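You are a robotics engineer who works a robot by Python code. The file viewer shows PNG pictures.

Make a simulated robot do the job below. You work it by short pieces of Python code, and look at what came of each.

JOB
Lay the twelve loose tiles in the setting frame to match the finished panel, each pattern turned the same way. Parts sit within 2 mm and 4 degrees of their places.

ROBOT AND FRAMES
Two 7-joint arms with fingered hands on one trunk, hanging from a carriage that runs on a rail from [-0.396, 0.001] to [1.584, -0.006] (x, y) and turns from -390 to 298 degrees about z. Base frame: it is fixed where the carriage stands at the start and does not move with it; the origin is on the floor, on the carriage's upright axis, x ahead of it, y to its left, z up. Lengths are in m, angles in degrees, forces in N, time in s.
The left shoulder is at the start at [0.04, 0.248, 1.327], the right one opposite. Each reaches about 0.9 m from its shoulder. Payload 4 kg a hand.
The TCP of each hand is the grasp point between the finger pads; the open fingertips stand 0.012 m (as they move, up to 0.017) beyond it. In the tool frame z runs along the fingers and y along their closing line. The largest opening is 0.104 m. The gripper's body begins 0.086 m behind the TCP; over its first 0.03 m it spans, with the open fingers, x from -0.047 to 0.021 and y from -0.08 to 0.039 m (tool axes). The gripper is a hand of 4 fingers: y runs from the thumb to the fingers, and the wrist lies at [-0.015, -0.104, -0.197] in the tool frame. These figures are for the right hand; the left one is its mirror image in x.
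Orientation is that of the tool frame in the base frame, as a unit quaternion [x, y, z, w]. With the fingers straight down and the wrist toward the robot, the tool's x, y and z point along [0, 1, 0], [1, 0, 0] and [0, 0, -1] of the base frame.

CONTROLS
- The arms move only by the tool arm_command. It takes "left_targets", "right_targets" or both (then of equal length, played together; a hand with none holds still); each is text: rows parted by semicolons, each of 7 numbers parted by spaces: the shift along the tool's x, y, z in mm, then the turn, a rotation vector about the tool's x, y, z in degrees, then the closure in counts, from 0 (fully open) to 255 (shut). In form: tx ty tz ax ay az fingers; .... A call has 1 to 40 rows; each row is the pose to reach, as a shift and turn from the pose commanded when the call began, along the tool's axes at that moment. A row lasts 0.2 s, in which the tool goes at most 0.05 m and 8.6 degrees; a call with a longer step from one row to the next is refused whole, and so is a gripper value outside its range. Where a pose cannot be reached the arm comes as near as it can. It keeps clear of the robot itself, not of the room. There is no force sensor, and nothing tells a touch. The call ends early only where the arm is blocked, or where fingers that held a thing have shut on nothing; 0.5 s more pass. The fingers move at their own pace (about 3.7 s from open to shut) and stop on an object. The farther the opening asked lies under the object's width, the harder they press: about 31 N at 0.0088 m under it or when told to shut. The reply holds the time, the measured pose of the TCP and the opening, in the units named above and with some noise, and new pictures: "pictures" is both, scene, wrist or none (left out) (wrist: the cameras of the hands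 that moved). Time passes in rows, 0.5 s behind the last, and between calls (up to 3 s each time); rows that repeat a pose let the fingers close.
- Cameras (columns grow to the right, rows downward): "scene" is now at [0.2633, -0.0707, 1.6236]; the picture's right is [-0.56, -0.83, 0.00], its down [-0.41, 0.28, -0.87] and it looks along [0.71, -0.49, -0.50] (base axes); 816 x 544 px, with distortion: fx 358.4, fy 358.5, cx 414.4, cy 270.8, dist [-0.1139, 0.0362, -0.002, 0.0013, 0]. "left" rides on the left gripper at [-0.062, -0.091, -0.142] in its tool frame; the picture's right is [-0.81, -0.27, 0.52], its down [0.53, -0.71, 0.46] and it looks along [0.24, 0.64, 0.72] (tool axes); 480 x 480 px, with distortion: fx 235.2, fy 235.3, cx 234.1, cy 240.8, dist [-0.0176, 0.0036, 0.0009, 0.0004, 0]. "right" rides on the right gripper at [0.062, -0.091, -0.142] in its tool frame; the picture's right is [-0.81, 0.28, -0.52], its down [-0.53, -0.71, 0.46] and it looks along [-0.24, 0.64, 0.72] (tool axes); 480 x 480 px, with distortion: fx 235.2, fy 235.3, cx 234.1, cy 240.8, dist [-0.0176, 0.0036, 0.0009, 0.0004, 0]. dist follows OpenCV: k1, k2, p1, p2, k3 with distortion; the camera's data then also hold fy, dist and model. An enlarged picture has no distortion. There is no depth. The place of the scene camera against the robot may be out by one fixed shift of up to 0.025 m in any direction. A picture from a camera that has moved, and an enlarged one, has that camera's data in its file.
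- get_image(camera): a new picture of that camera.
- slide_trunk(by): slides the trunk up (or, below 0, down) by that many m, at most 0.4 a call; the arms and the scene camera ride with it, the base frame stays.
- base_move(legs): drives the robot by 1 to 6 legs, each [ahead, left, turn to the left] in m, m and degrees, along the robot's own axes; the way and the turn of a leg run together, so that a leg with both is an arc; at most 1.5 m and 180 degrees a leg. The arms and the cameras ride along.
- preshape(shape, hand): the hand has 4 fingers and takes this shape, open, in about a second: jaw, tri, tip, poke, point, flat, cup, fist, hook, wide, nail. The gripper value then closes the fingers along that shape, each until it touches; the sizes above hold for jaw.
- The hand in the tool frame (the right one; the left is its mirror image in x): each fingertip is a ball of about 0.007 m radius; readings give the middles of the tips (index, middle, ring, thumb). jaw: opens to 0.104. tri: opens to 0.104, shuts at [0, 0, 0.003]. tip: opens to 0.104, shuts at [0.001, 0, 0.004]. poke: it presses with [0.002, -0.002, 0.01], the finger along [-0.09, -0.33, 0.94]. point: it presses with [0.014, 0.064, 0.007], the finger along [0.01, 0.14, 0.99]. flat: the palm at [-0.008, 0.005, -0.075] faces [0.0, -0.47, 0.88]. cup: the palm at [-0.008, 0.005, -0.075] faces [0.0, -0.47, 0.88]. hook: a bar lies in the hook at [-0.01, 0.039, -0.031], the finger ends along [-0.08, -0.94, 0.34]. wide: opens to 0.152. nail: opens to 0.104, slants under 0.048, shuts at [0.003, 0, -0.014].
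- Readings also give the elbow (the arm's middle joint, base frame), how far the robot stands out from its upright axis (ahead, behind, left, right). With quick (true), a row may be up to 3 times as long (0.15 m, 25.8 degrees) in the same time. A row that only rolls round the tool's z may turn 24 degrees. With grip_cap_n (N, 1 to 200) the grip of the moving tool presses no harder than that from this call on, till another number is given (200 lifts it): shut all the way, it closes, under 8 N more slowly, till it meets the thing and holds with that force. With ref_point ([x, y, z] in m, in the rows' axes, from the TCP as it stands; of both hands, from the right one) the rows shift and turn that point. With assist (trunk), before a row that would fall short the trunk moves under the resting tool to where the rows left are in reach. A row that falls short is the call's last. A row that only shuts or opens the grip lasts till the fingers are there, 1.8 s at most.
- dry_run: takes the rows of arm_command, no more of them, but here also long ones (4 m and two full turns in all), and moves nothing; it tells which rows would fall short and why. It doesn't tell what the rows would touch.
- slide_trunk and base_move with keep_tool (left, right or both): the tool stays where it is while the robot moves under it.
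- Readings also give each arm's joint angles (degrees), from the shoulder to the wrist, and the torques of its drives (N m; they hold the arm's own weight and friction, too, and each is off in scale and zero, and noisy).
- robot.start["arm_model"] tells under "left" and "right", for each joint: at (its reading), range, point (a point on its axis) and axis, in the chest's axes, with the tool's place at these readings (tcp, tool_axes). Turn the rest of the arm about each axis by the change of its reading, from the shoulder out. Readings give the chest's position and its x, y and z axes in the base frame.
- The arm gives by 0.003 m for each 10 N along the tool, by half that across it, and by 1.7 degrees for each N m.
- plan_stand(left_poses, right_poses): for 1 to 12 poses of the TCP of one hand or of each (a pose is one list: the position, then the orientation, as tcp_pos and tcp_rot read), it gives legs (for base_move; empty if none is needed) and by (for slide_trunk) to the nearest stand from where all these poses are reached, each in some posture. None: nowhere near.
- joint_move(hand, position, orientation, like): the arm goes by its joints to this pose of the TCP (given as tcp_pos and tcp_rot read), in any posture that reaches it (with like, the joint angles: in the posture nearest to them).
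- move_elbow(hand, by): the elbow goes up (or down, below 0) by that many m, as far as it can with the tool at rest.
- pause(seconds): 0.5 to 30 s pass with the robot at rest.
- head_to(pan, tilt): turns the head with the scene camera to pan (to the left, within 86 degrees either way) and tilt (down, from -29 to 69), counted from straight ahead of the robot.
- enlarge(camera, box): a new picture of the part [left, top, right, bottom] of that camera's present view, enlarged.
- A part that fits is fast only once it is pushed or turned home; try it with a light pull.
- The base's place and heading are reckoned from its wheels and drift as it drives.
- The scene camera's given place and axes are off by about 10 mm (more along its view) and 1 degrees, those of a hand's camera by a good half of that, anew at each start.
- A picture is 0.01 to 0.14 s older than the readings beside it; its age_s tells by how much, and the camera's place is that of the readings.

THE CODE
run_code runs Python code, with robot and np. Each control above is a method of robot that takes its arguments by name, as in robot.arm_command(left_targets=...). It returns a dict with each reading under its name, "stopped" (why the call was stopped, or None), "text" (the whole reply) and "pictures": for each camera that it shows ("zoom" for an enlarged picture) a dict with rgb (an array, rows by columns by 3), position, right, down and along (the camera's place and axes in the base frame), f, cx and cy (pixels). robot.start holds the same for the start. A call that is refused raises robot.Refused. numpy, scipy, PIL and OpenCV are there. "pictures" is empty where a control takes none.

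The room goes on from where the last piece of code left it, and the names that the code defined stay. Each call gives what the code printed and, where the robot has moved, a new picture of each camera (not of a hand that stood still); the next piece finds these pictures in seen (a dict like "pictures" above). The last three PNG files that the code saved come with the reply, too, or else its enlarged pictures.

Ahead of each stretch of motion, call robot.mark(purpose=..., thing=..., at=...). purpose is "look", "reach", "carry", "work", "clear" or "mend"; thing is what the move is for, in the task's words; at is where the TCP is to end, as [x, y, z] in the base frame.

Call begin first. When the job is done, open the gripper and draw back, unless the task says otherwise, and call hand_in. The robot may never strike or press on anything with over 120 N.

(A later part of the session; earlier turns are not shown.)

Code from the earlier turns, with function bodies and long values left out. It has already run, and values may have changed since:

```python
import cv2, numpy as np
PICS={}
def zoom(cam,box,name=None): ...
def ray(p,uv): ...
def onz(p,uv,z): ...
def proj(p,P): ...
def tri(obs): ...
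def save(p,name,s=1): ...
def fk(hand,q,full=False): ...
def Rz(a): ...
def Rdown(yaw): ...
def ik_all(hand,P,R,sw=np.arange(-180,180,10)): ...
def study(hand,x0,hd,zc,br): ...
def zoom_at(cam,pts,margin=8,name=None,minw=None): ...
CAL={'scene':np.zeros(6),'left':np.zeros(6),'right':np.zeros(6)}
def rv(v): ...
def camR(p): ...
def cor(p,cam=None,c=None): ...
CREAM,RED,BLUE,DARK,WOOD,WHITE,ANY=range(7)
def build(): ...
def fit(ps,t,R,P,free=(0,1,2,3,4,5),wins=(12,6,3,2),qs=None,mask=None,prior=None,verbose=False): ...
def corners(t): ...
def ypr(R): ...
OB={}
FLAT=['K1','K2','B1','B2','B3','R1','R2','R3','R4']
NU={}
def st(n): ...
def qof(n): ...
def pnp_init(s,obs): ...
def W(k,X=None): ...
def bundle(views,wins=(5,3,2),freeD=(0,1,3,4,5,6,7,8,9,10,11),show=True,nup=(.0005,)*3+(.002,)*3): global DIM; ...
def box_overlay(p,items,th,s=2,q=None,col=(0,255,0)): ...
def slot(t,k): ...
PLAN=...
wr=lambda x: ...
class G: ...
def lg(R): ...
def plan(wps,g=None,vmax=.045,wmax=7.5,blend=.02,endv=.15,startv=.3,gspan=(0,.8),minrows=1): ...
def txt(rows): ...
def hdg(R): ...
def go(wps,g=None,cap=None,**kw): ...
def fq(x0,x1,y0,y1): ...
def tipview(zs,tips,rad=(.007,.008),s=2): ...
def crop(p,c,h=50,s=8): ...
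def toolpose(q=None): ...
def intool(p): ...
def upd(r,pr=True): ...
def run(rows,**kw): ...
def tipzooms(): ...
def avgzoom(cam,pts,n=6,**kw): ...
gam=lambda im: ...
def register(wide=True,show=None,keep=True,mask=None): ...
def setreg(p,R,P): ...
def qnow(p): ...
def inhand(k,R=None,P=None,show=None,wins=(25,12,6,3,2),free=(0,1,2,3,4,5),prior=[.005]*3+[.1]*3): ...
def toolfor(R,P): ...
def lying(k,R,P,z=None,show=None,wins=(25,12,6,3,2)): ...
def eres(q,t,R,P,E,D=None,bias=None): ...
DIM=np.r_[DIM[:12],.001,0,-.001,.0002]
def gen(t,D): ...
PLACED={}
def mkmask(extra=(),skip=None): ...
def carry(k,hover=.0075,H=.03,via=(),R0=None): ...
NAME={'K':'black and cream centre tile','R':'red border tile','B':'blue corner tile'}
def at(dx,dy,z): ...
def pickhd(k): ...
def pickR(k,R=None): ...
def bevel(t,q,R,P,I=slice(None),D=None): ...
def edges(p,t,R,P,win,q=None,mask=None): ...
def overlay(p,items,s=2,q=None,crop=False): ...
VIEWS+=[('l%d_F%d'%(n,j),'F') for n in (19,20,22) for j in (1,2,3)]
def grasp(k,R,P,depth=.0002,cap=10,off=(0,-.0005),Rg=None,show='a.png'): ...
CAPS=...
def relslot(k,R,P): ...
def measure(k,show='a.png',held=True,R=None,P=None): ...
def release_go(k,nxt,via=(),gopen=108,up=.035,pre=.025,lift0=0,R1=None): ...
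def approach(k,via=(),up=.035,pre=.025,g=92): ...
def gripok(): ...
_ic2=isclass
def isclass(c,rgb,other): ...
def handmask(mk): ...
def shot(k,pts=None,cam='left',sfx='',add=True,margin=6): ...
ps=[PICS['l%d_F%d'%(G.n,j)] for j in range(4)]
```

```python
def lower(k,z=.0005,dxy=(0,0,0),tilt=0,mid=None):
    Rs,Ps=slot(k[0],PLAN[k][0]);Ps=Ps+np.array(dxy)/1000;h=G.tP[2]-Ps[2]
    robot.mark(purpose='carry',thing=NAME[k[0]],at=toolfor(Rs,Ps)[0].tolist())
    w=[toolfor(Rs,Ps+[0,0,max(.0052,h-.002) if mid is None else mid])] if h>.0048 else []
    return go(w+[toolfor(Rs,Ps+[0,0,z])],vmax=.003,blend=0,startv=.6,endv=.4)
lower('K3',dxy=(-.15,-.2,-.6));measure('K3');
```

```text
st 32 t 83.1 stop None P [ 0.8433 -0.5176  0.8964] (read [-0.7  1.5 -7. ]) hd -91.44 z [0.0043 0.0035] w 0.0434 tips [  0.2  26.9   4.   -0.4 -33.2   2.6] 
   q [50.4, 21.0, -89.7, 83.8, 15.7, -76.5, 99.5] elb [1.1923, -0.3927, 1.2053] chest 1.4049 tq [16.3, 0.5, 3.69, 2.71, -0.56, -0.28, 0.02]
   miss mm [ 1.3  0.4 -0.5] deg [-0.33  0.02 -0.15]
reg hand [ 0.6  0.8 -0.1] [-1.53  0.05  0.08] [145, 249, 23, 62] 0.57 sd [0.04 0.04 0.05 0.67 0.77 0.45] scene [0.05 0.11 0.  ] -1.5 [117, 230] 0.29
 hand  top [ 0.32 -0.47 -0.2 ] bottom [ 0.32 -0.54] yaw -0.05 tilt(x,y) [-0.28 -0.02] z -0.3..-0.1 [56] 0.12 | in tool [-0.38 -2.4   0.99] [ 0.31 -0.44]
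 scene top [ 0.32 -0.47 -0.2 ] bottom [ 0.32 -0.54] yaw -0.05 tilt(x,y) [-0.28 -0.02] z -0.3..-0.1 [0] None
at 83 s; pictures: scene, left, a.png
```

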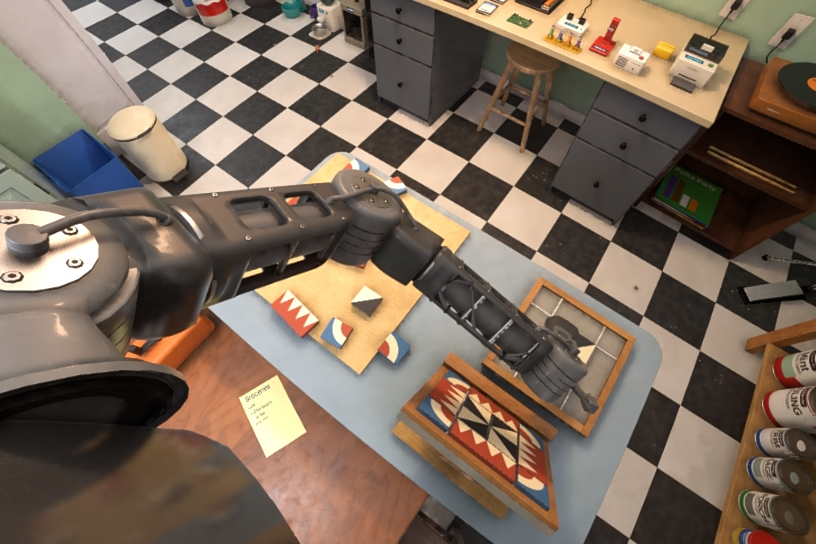

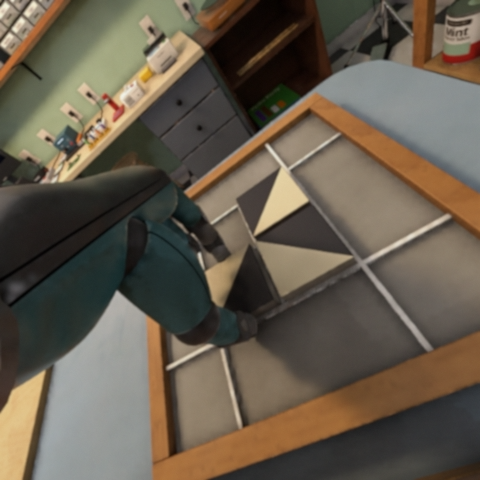

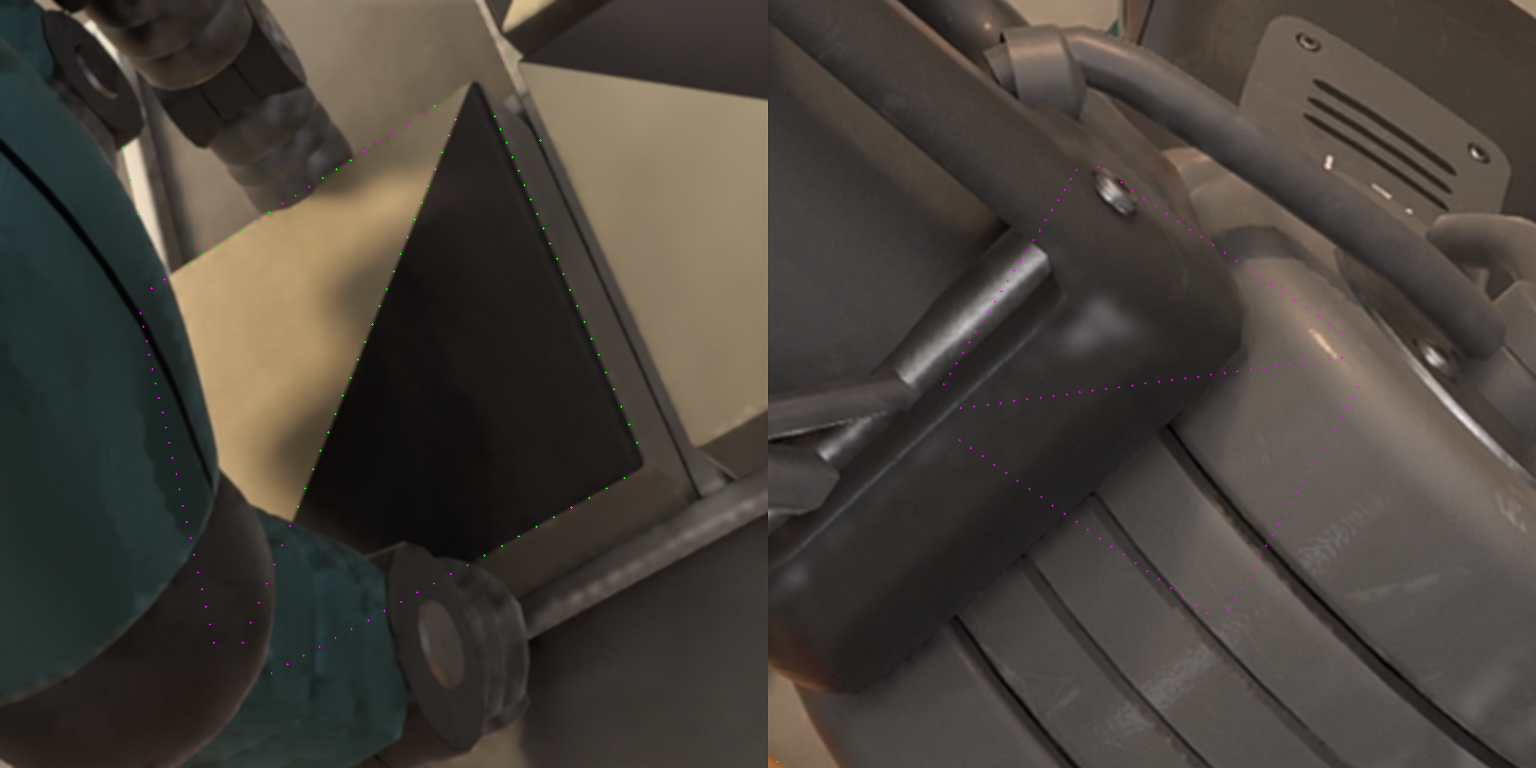

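```python
PITCH={'K2':-2.6}
_pickR=pickR
def pickR(k,R=None): return _pickR(k,R)@rv(np.radians([PITCH.get(k,0),0,0]))
release_go('K3','K2')
def survey(show='c.png'):
    ps=[shot('F',fq(*b),cam='scene',sfx='v%d'%j,add=False,margin=0) for j,b in enumerate([(-.122,0,-.122,0),(-.122,0,0,.122),(0,.122,-.122,0),(0,.122,0,.122)])]
    RS,PS,iS=fit(ps,'F',*OB['F'],free=(0,1,5),wins=(4,2,1.5),mask=mkmask());s=ps[0];qs=cor(s);A=OB['F'][0]@RS.T;R0=camR(s)
    NU['s%d'%G.n]=np.r_[R0.T@(A@(qs['position']-PS)+OB['F'][1]-s['position']),lg(R0.T@A@camR(qs))]-CAL['scene'];print('frame',((PS-OB['F'][1])*1000).round(2),ypr(RS)[0],iS['rms'])
    for k in PLACED:
        Rs,Ps=slot(k[0],PLAN[k][0]);p=shot(k,[Ps],cam='scene',sfx='v',add=False)
        R,P,i=fit([p],k[0],Rs,Ps,free=(0,1,5),wins=(6,3,1.5),qs=[qnow(p)],mask=mkmask(skip=k));PLACED[k]=(R,P)
        R1,P1,i1=fit([p],k[0],R,P,wins=(3,1.5),qs=[qnow(p)],mask=mkmask(skip=k))
        print(k,relslot(k,R,P)[:28],'yaw %.2f'%np.degrees(lg(R@Rs.T))[2],i['n'],i['rms'],'| free: dz %.1f tilt'%((P1-Ps)[2]*1000),np.degrees(lg(R1@Rs.T))[:2].round(1))
    if show: save(shot('F',fq(-.125,.125,-.125,.125),cam='scene',sfx='v',add=False),show,1.5)
survey()
```

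```text
st 33 t 84.3 stop None P [ 0.8428 -0.518   0.8961] (read [ 0.2  1.5 -6.8]) hd -91.49 z [0.0122 0.0099] w 0.0618 tips [  0.3  36.3   3.6   0.5 -37.9   3.5] 
   q [50.5, 20.8, -89.6, 83.5, 16.2, -76.7, 99.0] elb [1.1904, -0.3922, 1.2089] chest 1.4049 tq [16.43, -0.09, 3.37, 2.8, -0.48, -0.04, 0.06]
   miss mm [ 0.1  0.4 -0.5] deg [ 0.42 -0.37 -0.07]
reg hand [-0.3  0.9 -0.3] [-1.58  0.13  0.05] [137, 236, 12, 62] 0.52 sd [0.05 0.04 0.05 0.68 0.81 0.45] scene [0.12 0.02 0.  ] -1.5 [117, 234] 0.32
 hand  top [ 0.32 -0.57 -0.27] bottom [ 0.3  -0.59] yaw -0.07 tilt(x,y) [-0.09  0.1 ] z -0.4..-0.2 [71] 0.1 | in tool [-0.79 -2.69  0.9 ] [ 0.83 -0.55]
 scene top [ 0.32 -0.57 -0.27] bottom [ 0.3  -0.59] yaw -0.07 tilt(x,y) [-0.09  0.1 ] z -0.4..-0.2 [0] None
st 34 t 87.2 stop None P [ 1.2125 -0.385   0.9163] (read [-0.7  0.7 -6.6]) hd -88.33 z [-0.008  -0.0403] w 0.0676 tips [  0.2  40.3   4.    0.3 -40.8   3.1] 
   q [33.2, 82.5, -102.6, 131.9, -16.8, -65.8, 122.3] elb [1.4806, -0.2889, 1.3407] chest 1.4043 tq [5.55, 10.69, 0.12, 3.87, -0.32, -0.41, 0.0]
   miss mm [1.9 4.4 0.6] deg [0.29 0.54 0.27]
tile K2 [ 1.2116 -0.3902  0.8907] [1.4 0.  0. ] [107] 0.19 sd [0.06 0.1  0.15 1.45] | in tool [-0.9   4.11 25.75] normal deg [-0.53  2.29] yaw 0.28
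frame [0.01 0.03 0.  ] -1.5 0.35
K4 top [0.43 0.39 0.  ] bottom  yaw -0.03 [118] 0.26 | free: dz -0.9 tilt [ 0.  -0.3]
K1 top [-0.14  0.37  0.  ] bott yaw 0.01 [97] 0.2 | free: dz 0.3 tilt [ 0.3 -0. ]
K3 top [ 0.31 -0.52  0.  ] bott yaw -0.02 [118] 0.09 | free: dz 0.6 tilt [-0.1  0.1]
at 87 s; pictures: scene, left, b.png, a.png, c.png
```

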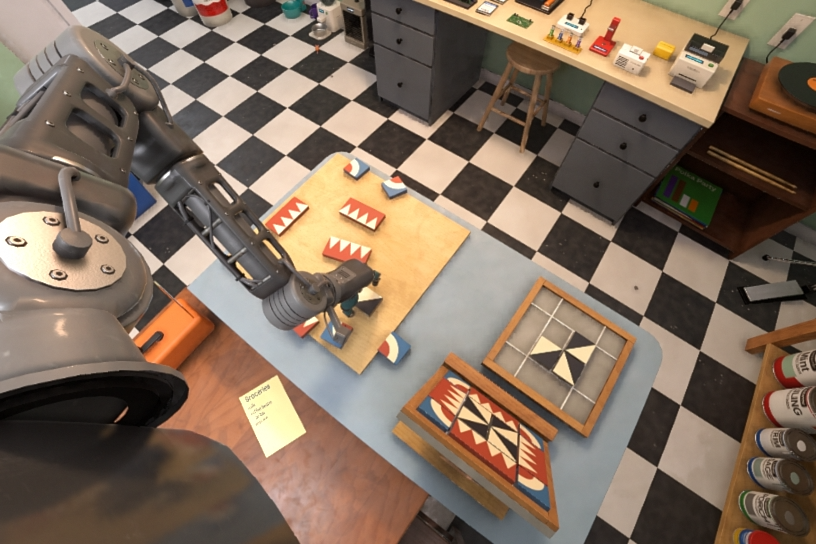

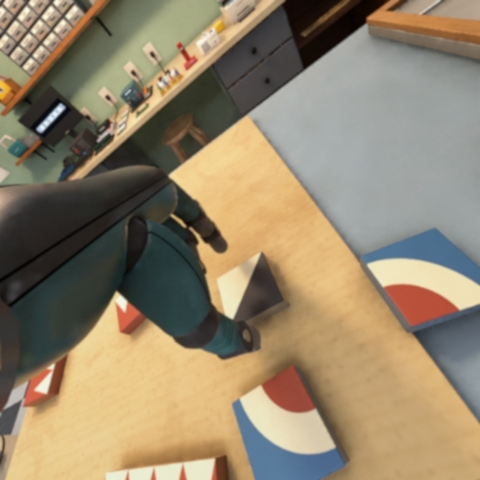

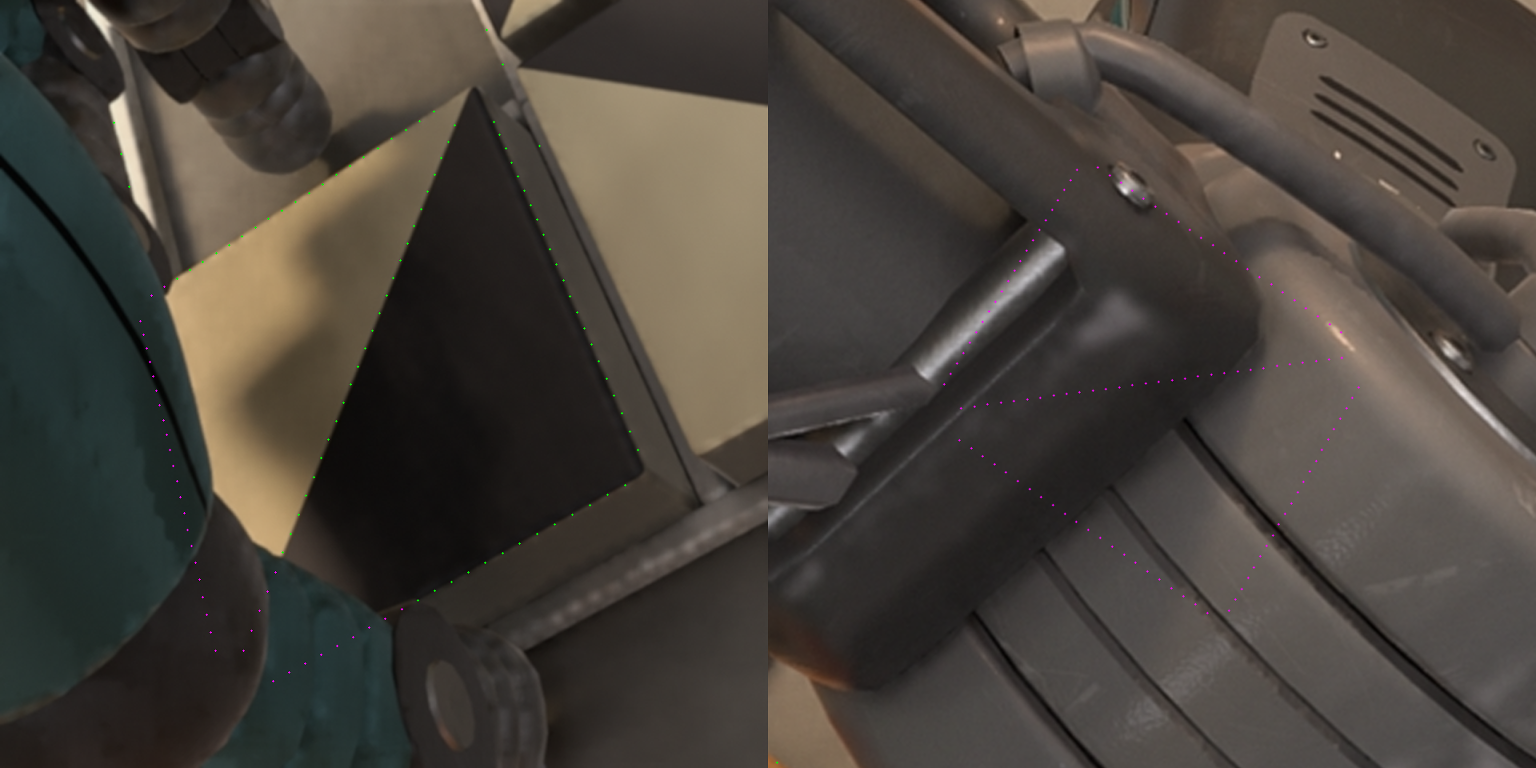

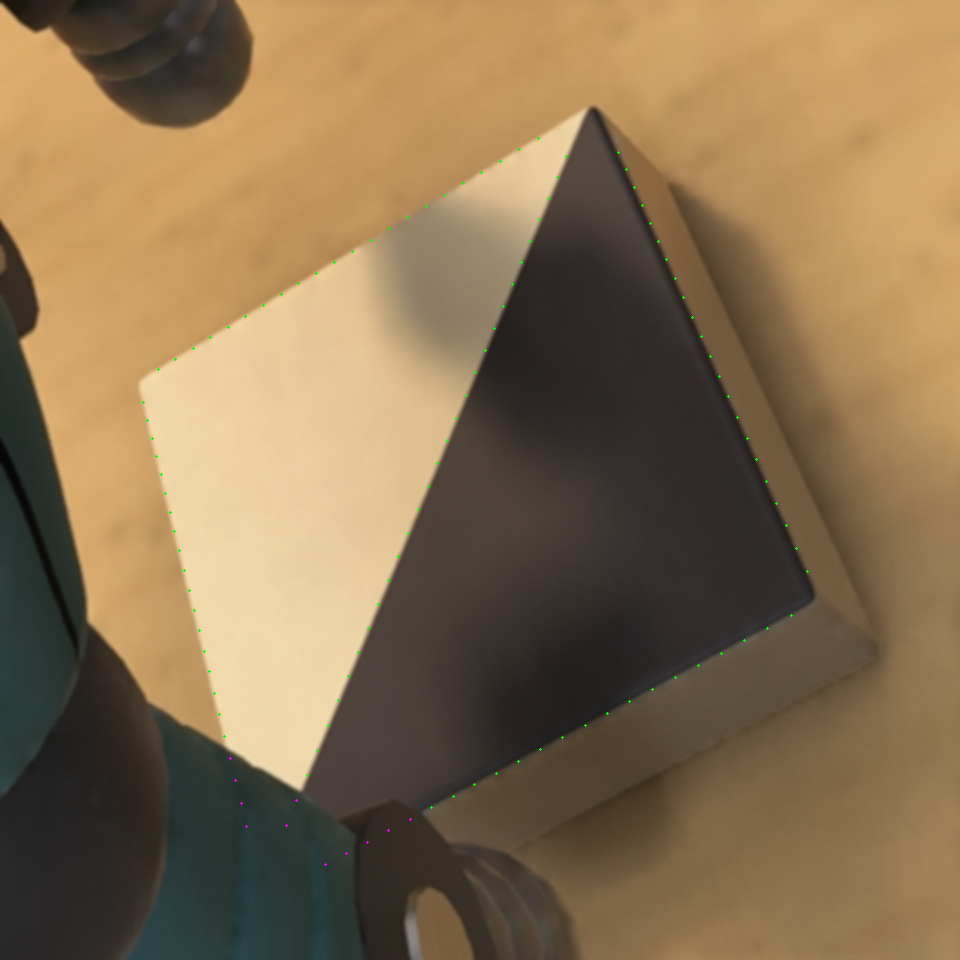

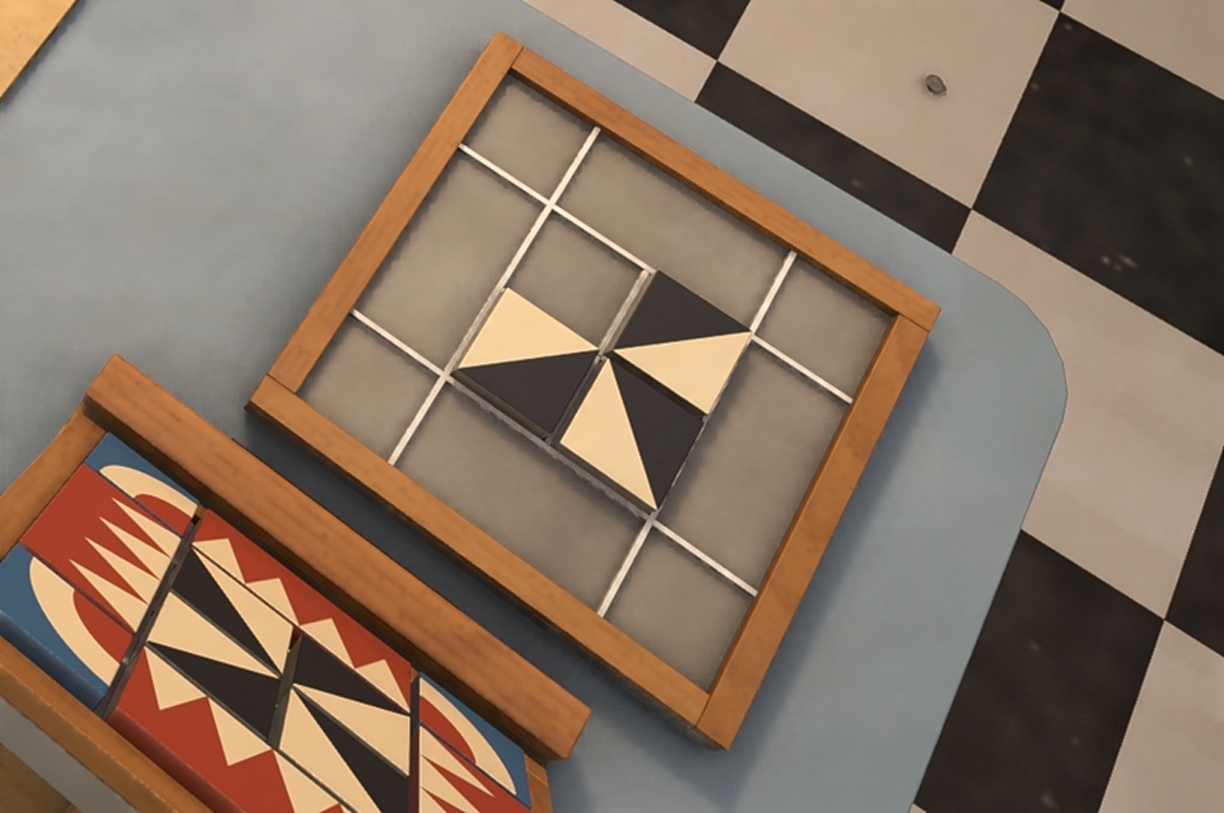

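```python
def tiltpose(k,th,zlow,back=0,side=0):
    """th>0: thumb side low; th<0: index side low. mm for zlow, back, side"""
    Rs,Ps=slot(k[0],PLAN[k][0]);T=Rdown(PLAN[k][1]+ypr(OB['F'][0])[0]);sg=1 if th>=0 else -1
    piv=Ps-T[:,1]*sg*DIM[0]/2-[0,0,DIM[2]];A=rv(-np.radians(th)*T[:,0])
    return A@Rs,piv+A@(Ps-piv)+(T[:,1]*sg*back+T[:,0]*side+np.array([0,0,zlow]))/1000
def balls():
    X=(G.tips@G.R.T+G.P-OB['F'][1])@OB['F'][0]*1000;print(' ball centres in frame',X.round(1).tolist(),'bottoms',(X[:,2]-[6.7,7.7]).round(1))
def carry(k,hover=7.5,th=0,back=0,H=.024,via=()):
    Pe,Re=toolfor(*tiltpose(k,th,hover,back));zc=Pe[2]+H
    robot.mark(purpose='carry',thing=NAME[k[0]],at=toolfor(*tiltpose(k,th,0))[0].tolist())
    rows=plan([([G.P[0],G.P[1],zc],G.R),*via,([Pe[0],Pe[1],zc],Re),(Pe,Re)],vmax=.04,blend=.007,startv=.15,endv=.1)
    rows=rows[:-1]+[((rows[-2][0]+2*Pe)/3,Re,G.g),rows[-1]] if np.linalg.norm(rows[-2][0]-Pe)>.006 else rows
    d=robot.dry_run(left_targets=txt(rows))['text']
    if 'every row' not in d: print(d);return False
    print([((r[0]-Pe)*1000).round(0).tolist() for r in rows[-5:]])
    return run(rows)
R2,P2=grasp('K2',G.tR,G.tP,depth=-.0012,off=(0,-.0012),show='b.png')
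if gripok():
    carry('K2',hover=7.5,th=8,back=1);measure('K2');balls()
```

```text
st 35 t 90.0 stop None P [ 1.2092 -0.3922  0.8898] (read [ 1.   1.7 -6.5]) hd -88.83 z [ 0.0038 -0.0486] w 0.0432 tips [  0.7  27.2   4.3   0.7 -32.6   2.8] 
   q [32.2, 78.3, -102.4, 126.6, -17.5, -65.5, 123.2] elb [1.4761, -0.2996, 1.3193] chest 1.4043 tq [6.51, 10.62, 0.34, 3.62, -0.39, -0.38, 0.05]
   miss mm [-2.4 -0.8 -2.2] deg [-0.19 -0.17 -0.22]
tile K2 [ 1.2105 -0.3897  0.8907] [ 2.02 -0.4   0.27] [71] 0.15 sd [0.16 0.31 0.41 4.48 5.55 2.57] | in tool [ 1.36 -2.37 -1.07] normal deg [0.44 2.4 ] yaw -0.86
[[26.0, 12.0, 24.0], [6.0, 3.0, 23.0], [0.0, 0.0, 9.0], [0.0, 0.0, 3.0], [0.0, -0.0, 0.0]]
st 36 t 93.9 stop None P [ 0.8412 -0.57    0.9061] (read [-1.8  1.  -7.2]) hd 177.74 z [-0.1784 -0.0009] w 0.0436 tips [  0.2  27.    3.7   0.7 -32.6   2.8] 
   q [80.0, 21.9, -134.7, 65.0, 17.4, 20.4, 65.8] elb [1.1831, -0.4538, 1.3297] chest 1.4041 tq [19.8, 0.54, 3.18, -3.11, 0.56, 0.29, 0.01]
   miss mm [ 1.8 -1.9  0.2] deg [ 0.1  -0.13  0.11]
reg hand [ 1.   1.  -0.4] [-1.62  0.1  -0.03] [6, 142, 50, 218] 0.28 sd [0.05 0.05 0.05 0.77 0.6  0.49] scene [ 0.04 -0.06  0.  ] -1.5 [166, 288] 0.32
 hand  top [ 1.44 -2.74 10.86] bottom [-0.51 -2.7 ] yaw -0.75 tilt(x,y) [0.11 8.04] z 7.5..14.5 [59] 0.15 | in tool [ 1.33 -1.74 -0.37] [0.63 2.26]
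 scene top [ 1.75 -2.86 10.86] bottom [-0.21 -2.83] yaw -0.75 tilt(x,y) [0.11 8.04] z 7.5..14.5 [54] 0.38
 ball centres in frame [[-0.5, -28.3, 26.0], [58.2, -29.5, 16.2]] bottoms [19.3  8.5]
at 94 s; pictures: scene, left, b.png, a.png
```

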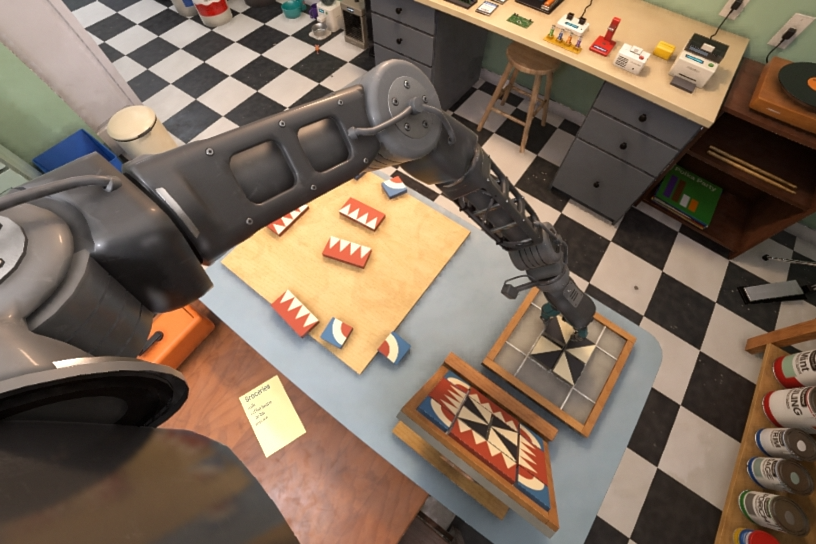

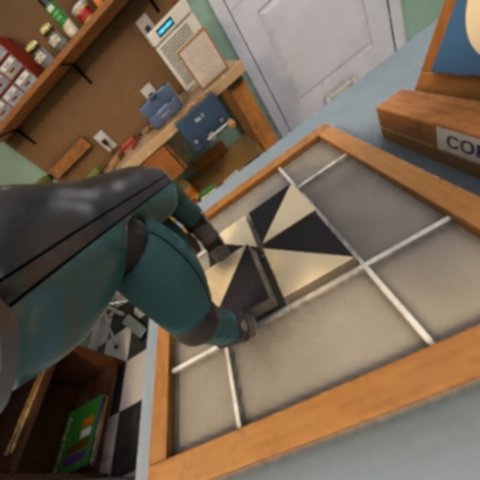

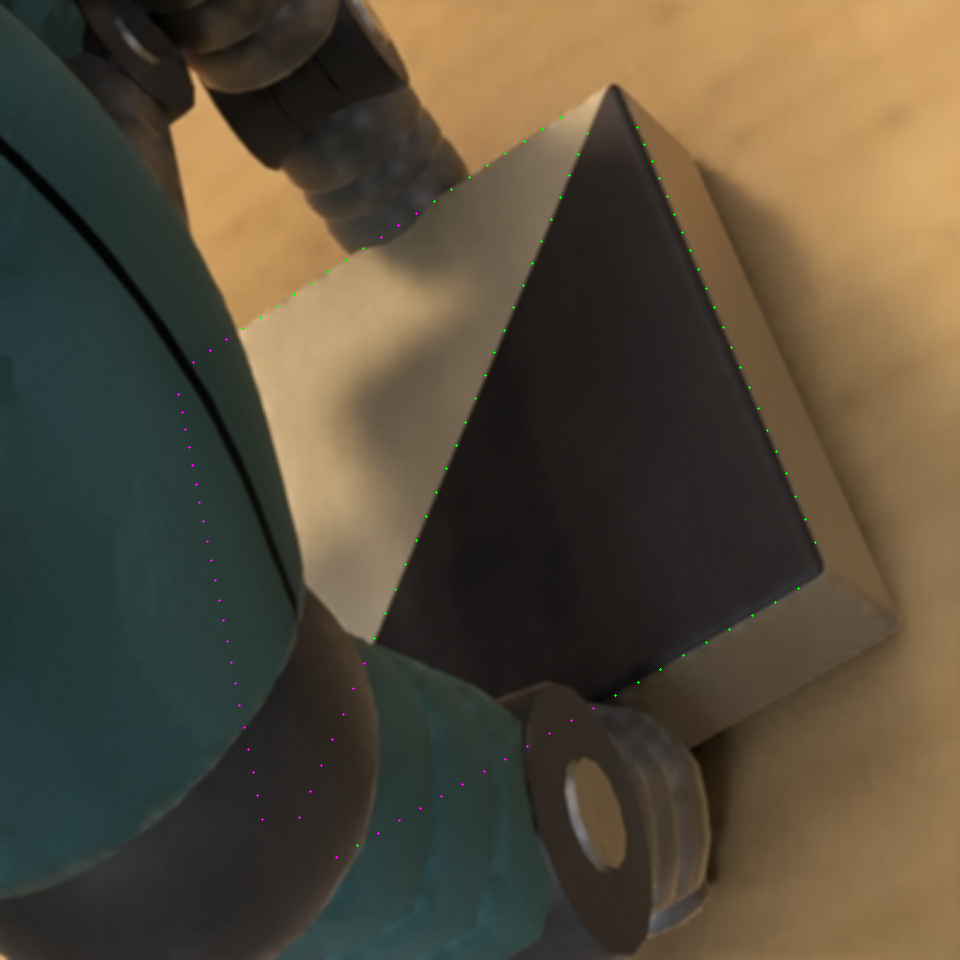

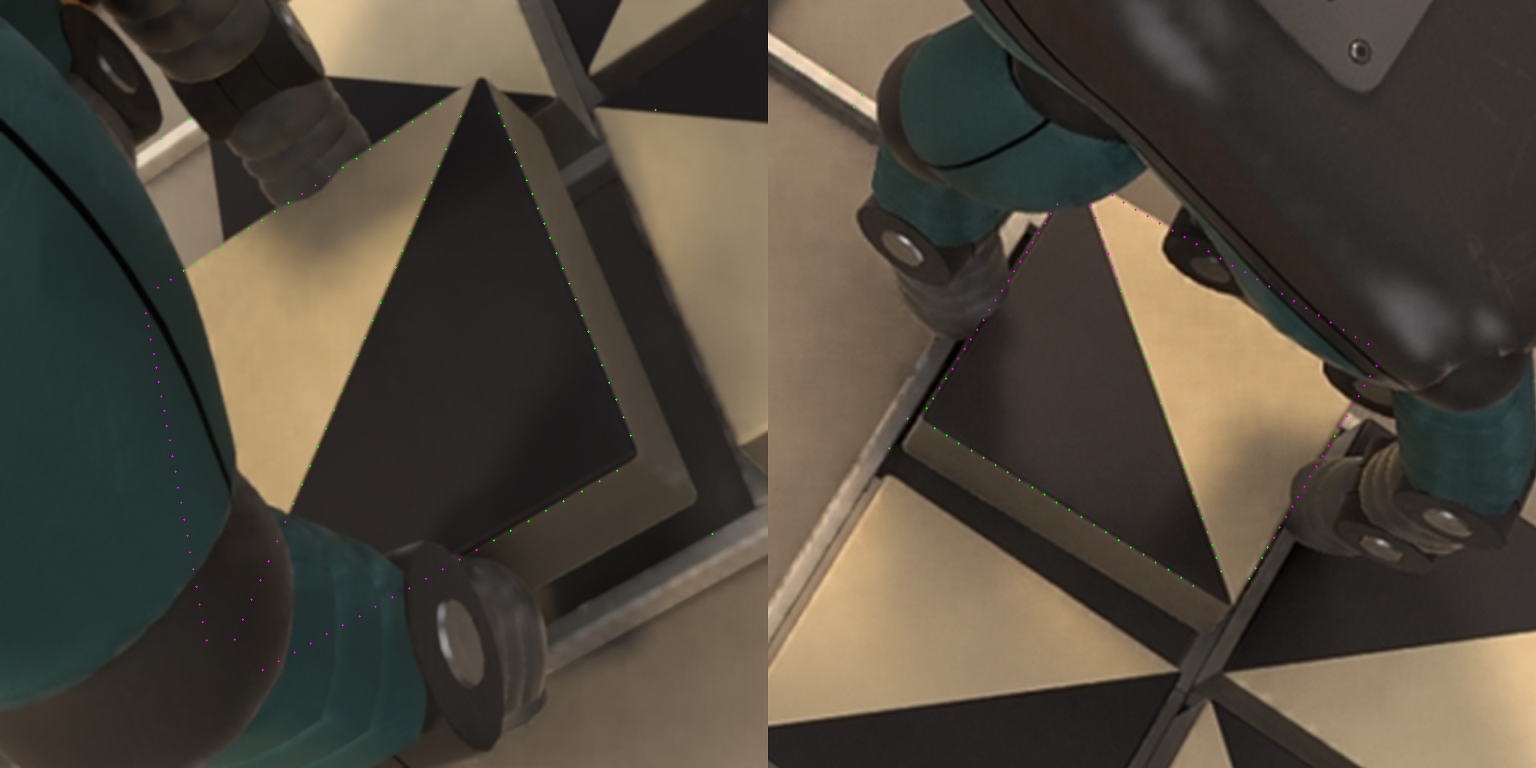

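```python
go([toolfor(*tiltpose('K2',8,6,.8)),toolfor(*tiltpose('K2',8,2.2,.8)),toolfor(*tiltpose('K2',8,1.5,0))],vmax=.003,blend=0,startv=.6,endv=.3)
measure('K2');balls()
```

```text
st 37 t 94.8 stop None P [ 0.8407 -0.5667  0.9015] (read [-0.7  0.9 -6.5]) hd 178.22 z [-0.1802 -0.0051] w 0.0436 tips [  0.2  27.    3.7   0.7 -32.6   2.8] 
   q [79.0, 22.0, -134.0, 65.1, 17.6, 19.6, 65.2] elb [1.1844, -0.4517, 1.3228] chest 1.4041 tq [18.15, 1.11, 2.03, -2.79, 0.26, 0.08, -0.02]
   miss mm [-0.2  1.4  1. ] deg [ 0.01  0.11 -0.35]
reg hand [ 1.   1.6 -0.3] [-1.64 -0.02  0.  ] [7, 138, 53, 220] 0.3 sd [0.05 0.05 0.05 0.75 0.61 0.48] scene [0.03 0.03 0.  ] -1.5 [168, 278] 0.31
 hand  top [ 0.78 -0.18  5.88] bottom [-1.24 -0.19] yaw -0.25 tilt(x,y) [-0.06  8.28] z 2.4..9.6 [59] 0.12 | in tool [ 1.39 -1.68 -0.2 ] [0.52 2.08]
 scene top [ 1.17 -0.35  5.88] bottom [-0.85 -0.36] yaw -0.23 tilt(x,y) [-0.07  8.28] z 2.4..9.6 [50] 0.27
 ball centres in frame [[-1.1, -26.0, 21.2], [57.7, -26.6, 11.4]] bottoms [14.5  3.7]
at 95 s; pictures: scene, left, a.png
```

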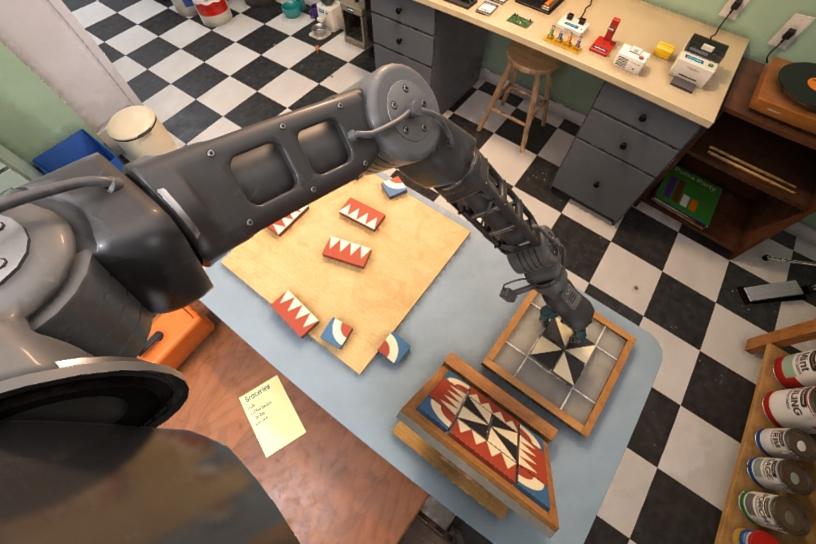

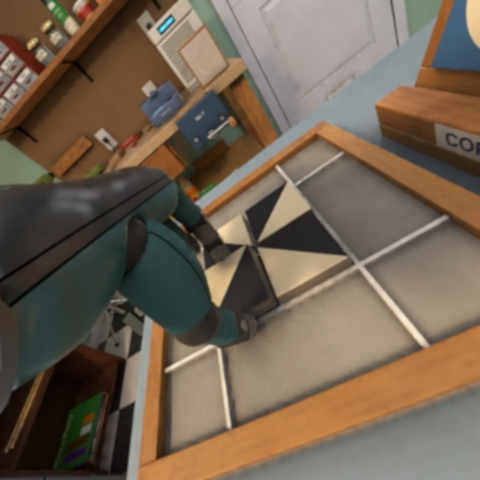

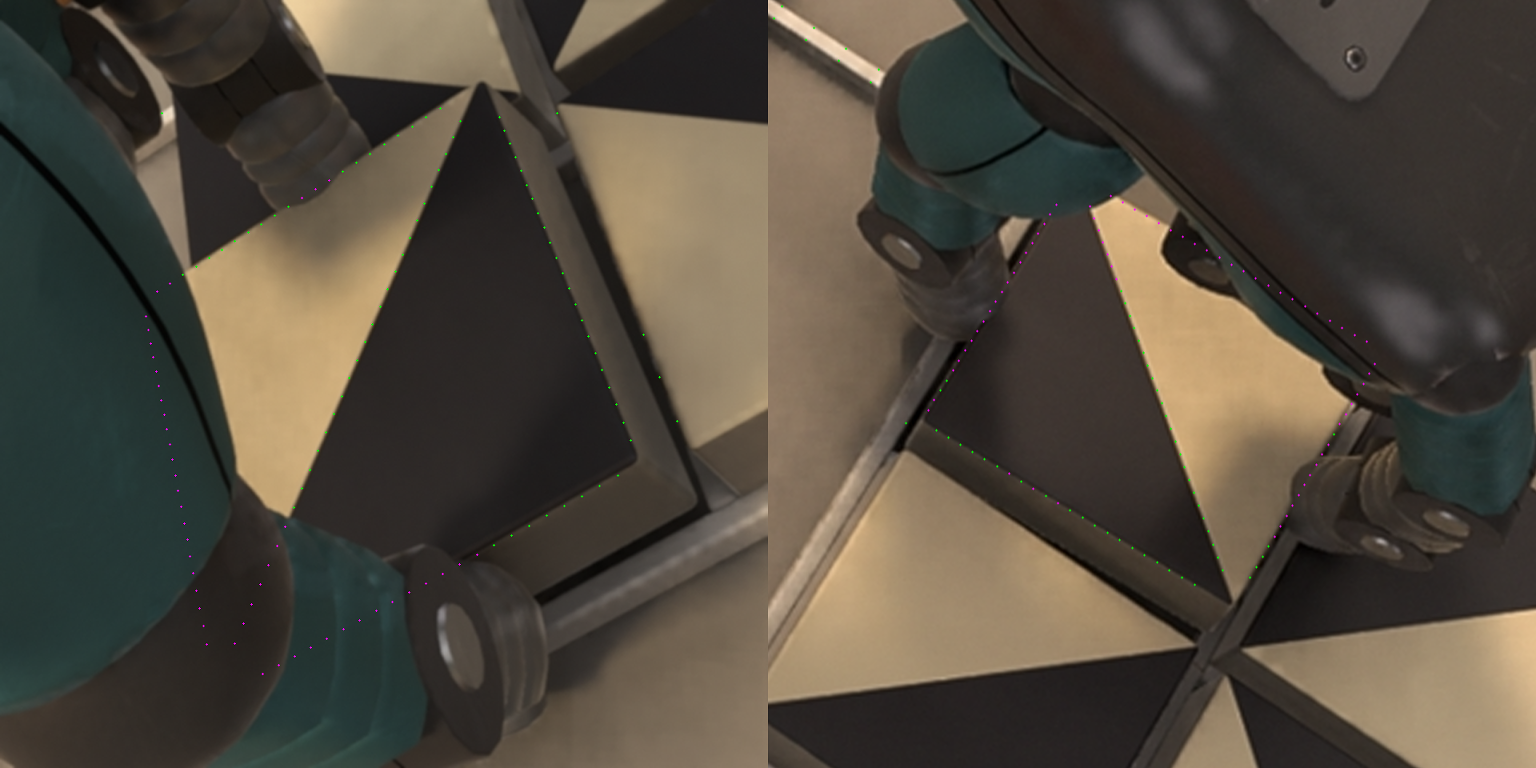

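```python
def nudge(dx,dy,dz,dyaw=0):
    A=Rz(dyaw);return go([(G.tP+A@(G.P-G.tP)+OB['F'][0]@np.array([dx,dy,dz])/1000,A@G.R)],minrows=1,startv=1,endv=1)
nudge(1.5,.2,-.5,.2);measure('K2');balls()
```

```text
st 38 t 95.4 stop None P [ 0.8417 -0.567   0.9005] (read [-1.3  1.  -5.1]) hd 178.81 z [-0.1853 -0.0049] w 0.0433 tips [  0.2  27.    3.7   0.7 -32.6   2.8] 
   q [78.8, 22.8, -133.3, 65.7, 17.7, 19.1, 64.6] elb [1.1843, -0.4496, 1.3237] chest 1.404 tq [18.32, 1.94, 1.91, -2.3, 0.29, 0.1, -0.03]
   miss mm [ 0.4  1.1 -0.8] deg [0.09 0.3  0.24]
reg hand [ 0.5  0.7 -1. ] [-1.48  0.05 -0.03] [6, 140, 50, 214] 0.34 sd [0.05 0.05 0.05 0.75 0.61 0.49] scene [0.09 0.   0.  ] -1.51 [154, 274] 0.26
 hand  top [2.04 0.29 5.62] bottom [-0.03  0.27] yaw 0.31 tilt(x,y) [-0.07  8.52] z 2.1..9.5 [59] 0.11 | in tool [ 1.46 -1.5  -0.14] [0.51 2.17]
 scene top [2.52 0.15 5.62] bottom [0.45 0.13] yaw 0.31 tilt(x,y) [-0.06  8.52] z 2.1..9.5 [48] 0.29
 ball centres in frame [[0.3, -25.6, 21.1], [59.1, -25.8, 11.0]] bottoms [14.4  3.3]
at 95 s; pictures: scene, a.png
```

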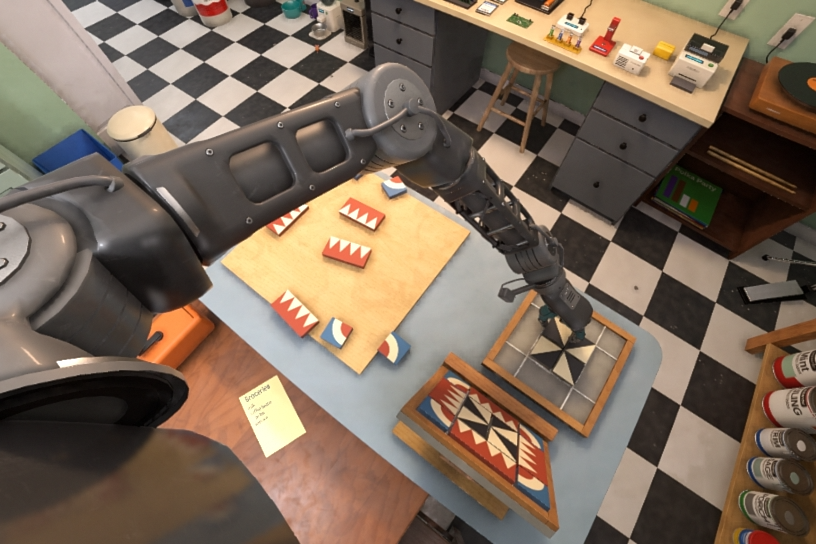

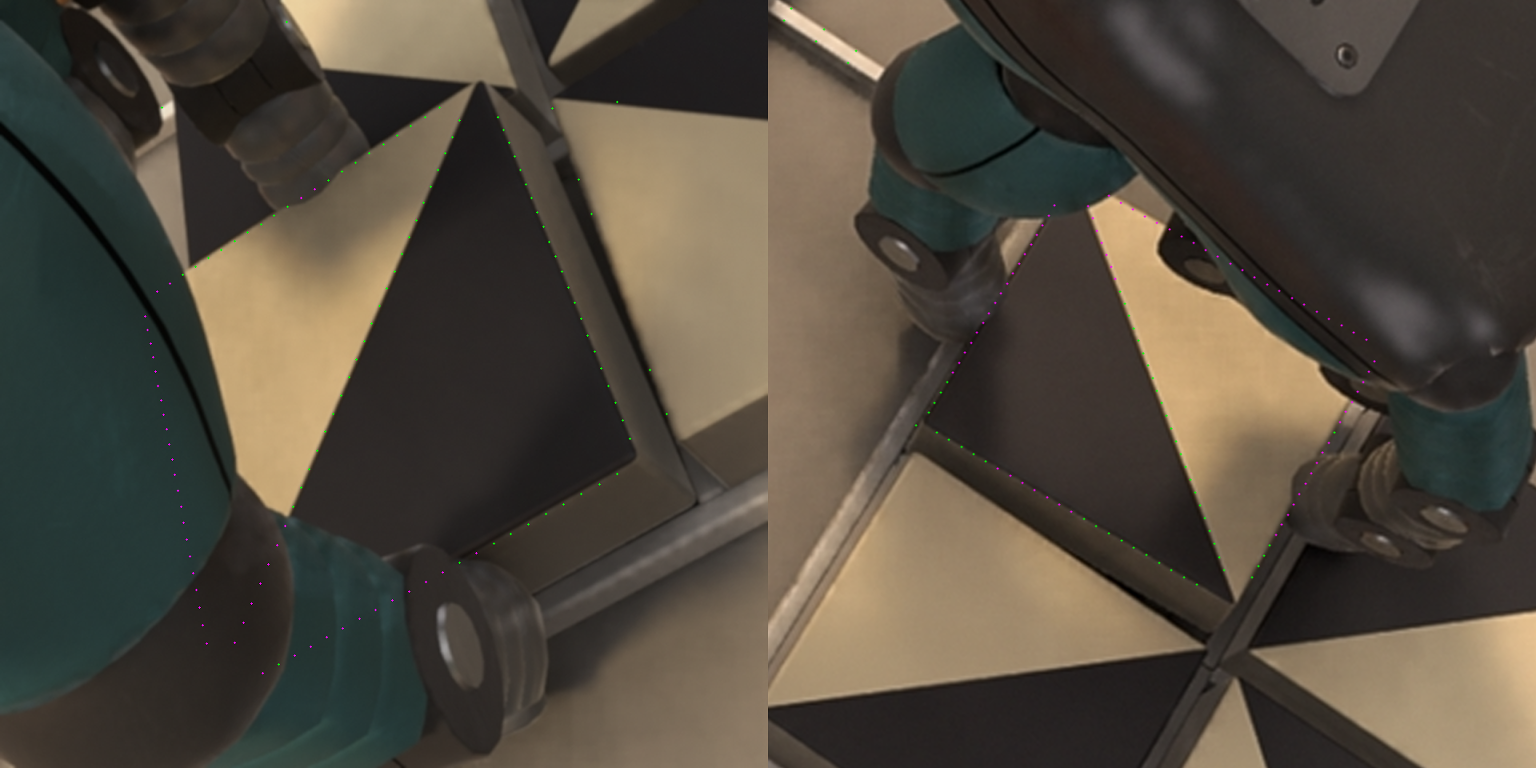

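```python
print(release_go('K2',None,gopen=116))
```

```text
st 39 t 96.7 stop None P [ 0.8428 -0.5676  0.8989] (read [-1.2  1.2 -5.6]) hd 178.81 z [-0.1812 -0.005 ] w 0.0579 tips [  0.   36.4   4.6   0.3 -35.9   2.8] 
   q [78.8, 22.6, -133.6, 65.5, 17.7, 19.0, 64.8] elb [1.1845, -0.4521, 1.3232] chest 1.404 tq [19.26, 0.95, 2.86, -3.02, 0.44, 0.37, 0.02]
   miss mm [ 1.6  0.1 -2.6] deg [ 0.05 -0.26  0.03]
reg hand [ 1.   0.2 -1.3] [-1.53  0.06 -0.03] [9, 139, 51, 217] 0.31 sd [0.05 0.05 0.05 0.76 0.6  0.5 ] scene [ 0.07 -0.    0.  ] -1.51 [162, 277] 0.31
 hand  top [-0.48 -0.02 -0.69] bottom [-0.54  0.01] yaw -0.13 tilt(x,y) [0.11 0.26] z -0.9..-0.5 [70] 0.14 | in tool [1.64 0.62 5.3 ] [ 0.67 10.15]
 scene top [-0.19 -0.21 -0.69] bottom [-0.26 -0.19] yaw -0.11 tilt(x,y) [0.11 0.26] z -0.9..-0.5 [45] 0.22
True
at 97 s; pictures: scene, left, b.png
```

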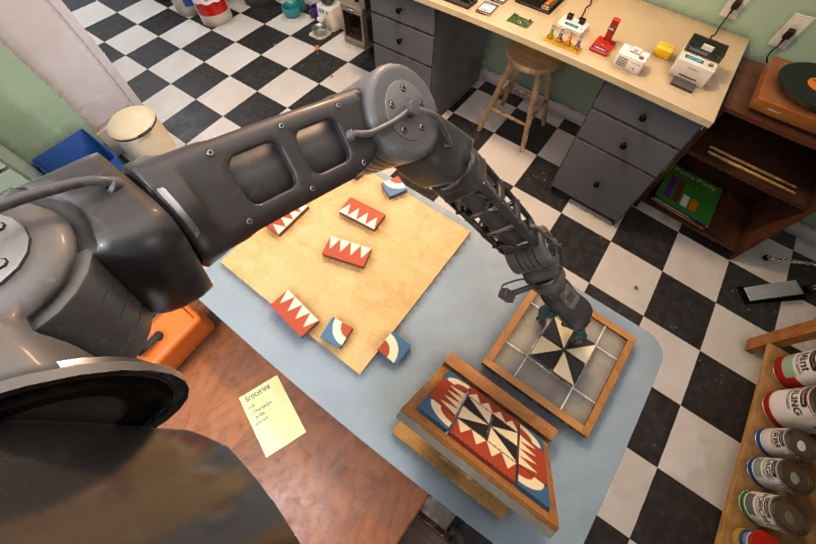

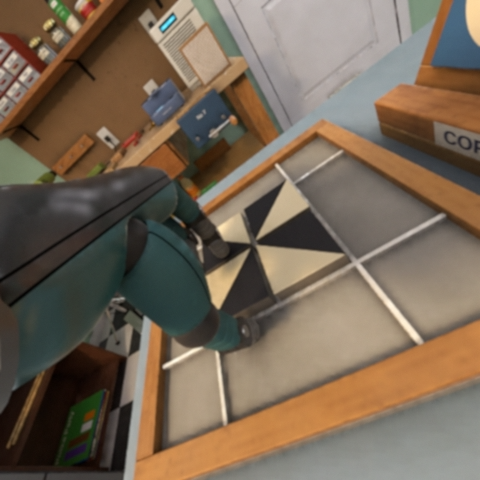

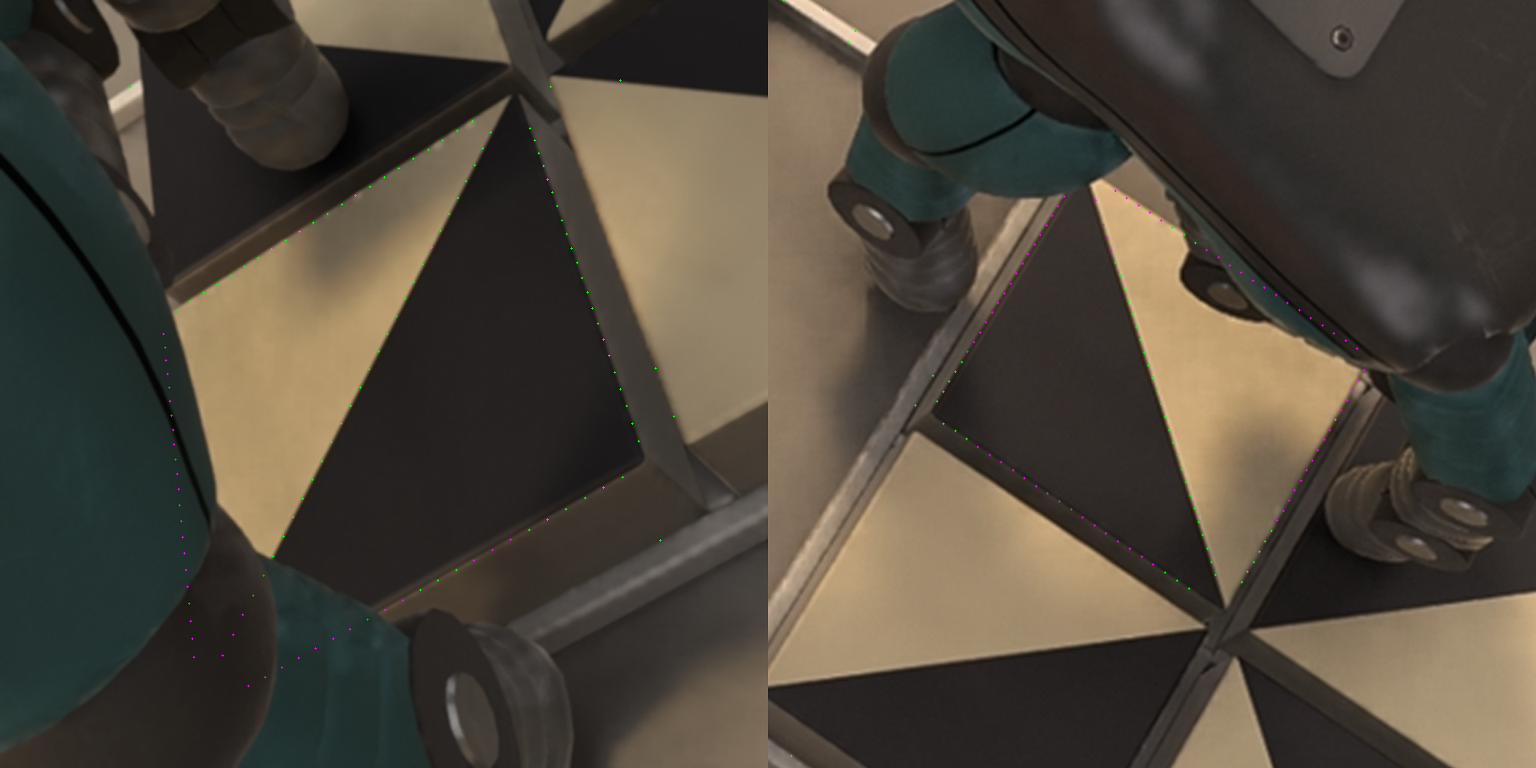

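```python
print(approach('B2'));survey(None)
```

```text
st 40 t 100.2 stop None P [ 1.3507 -0.6703  0.9176] (read [-0.7  1.3 -7. ]) hd -115.57 z [0.0053 0.0024] w 0.0669 tips [  0.2  39.6   4.    0.5 -41.5   2.7] 
   q [83.7, 74.4, -135.6, 74.9, -19.2, 6.4, 117.8] elb [1.4456, -0.3495, 1.3721] chest 1.4042 tq [11.69, 3.11, 2.28, -2.81, 0.14, -0.36, 0.09]
   miss mm [-0.3  0.5  1.9] deg [ 0.14 -0.31 -0.41]
tile B2 [ 1.3504 -0.6702  0.8917] [64.86  0.    0.  ] [74] 0.26 sd [0.06 0.18 0.26 2.66] | in tool [-0.45  0.16 25.88] normal deg [ 0.22 -0.26] yaw -0.43
True
frame [ 0.02 -0.04  0.  ] -1.5 0.37
K4 top [0.39 0.38 0.  ] bottom  yaw -0.01 [101] 0.26 | free: dz -1.6 tilt [-0.1 -0.4]
K1 top [-0.15  0.39  0.  ] bott yaw 0.02 [97] 0.16 | free: dz 0.3 tilt [ 0.1 -0. ]
K3 top [ 0.29 -0.53  0.  ] bott yaw -0.03 [118] 0.12 | free: dz 1.2 tilt [-0.2 -0.1]
K2 top [0.01 0.04 0.  ] bottom  yaw 0.05 [96] 0.17 | free: dz -0.5 tilt [-0.1 -0.1]
at 100 s; pictures: scene, left, a.png
```

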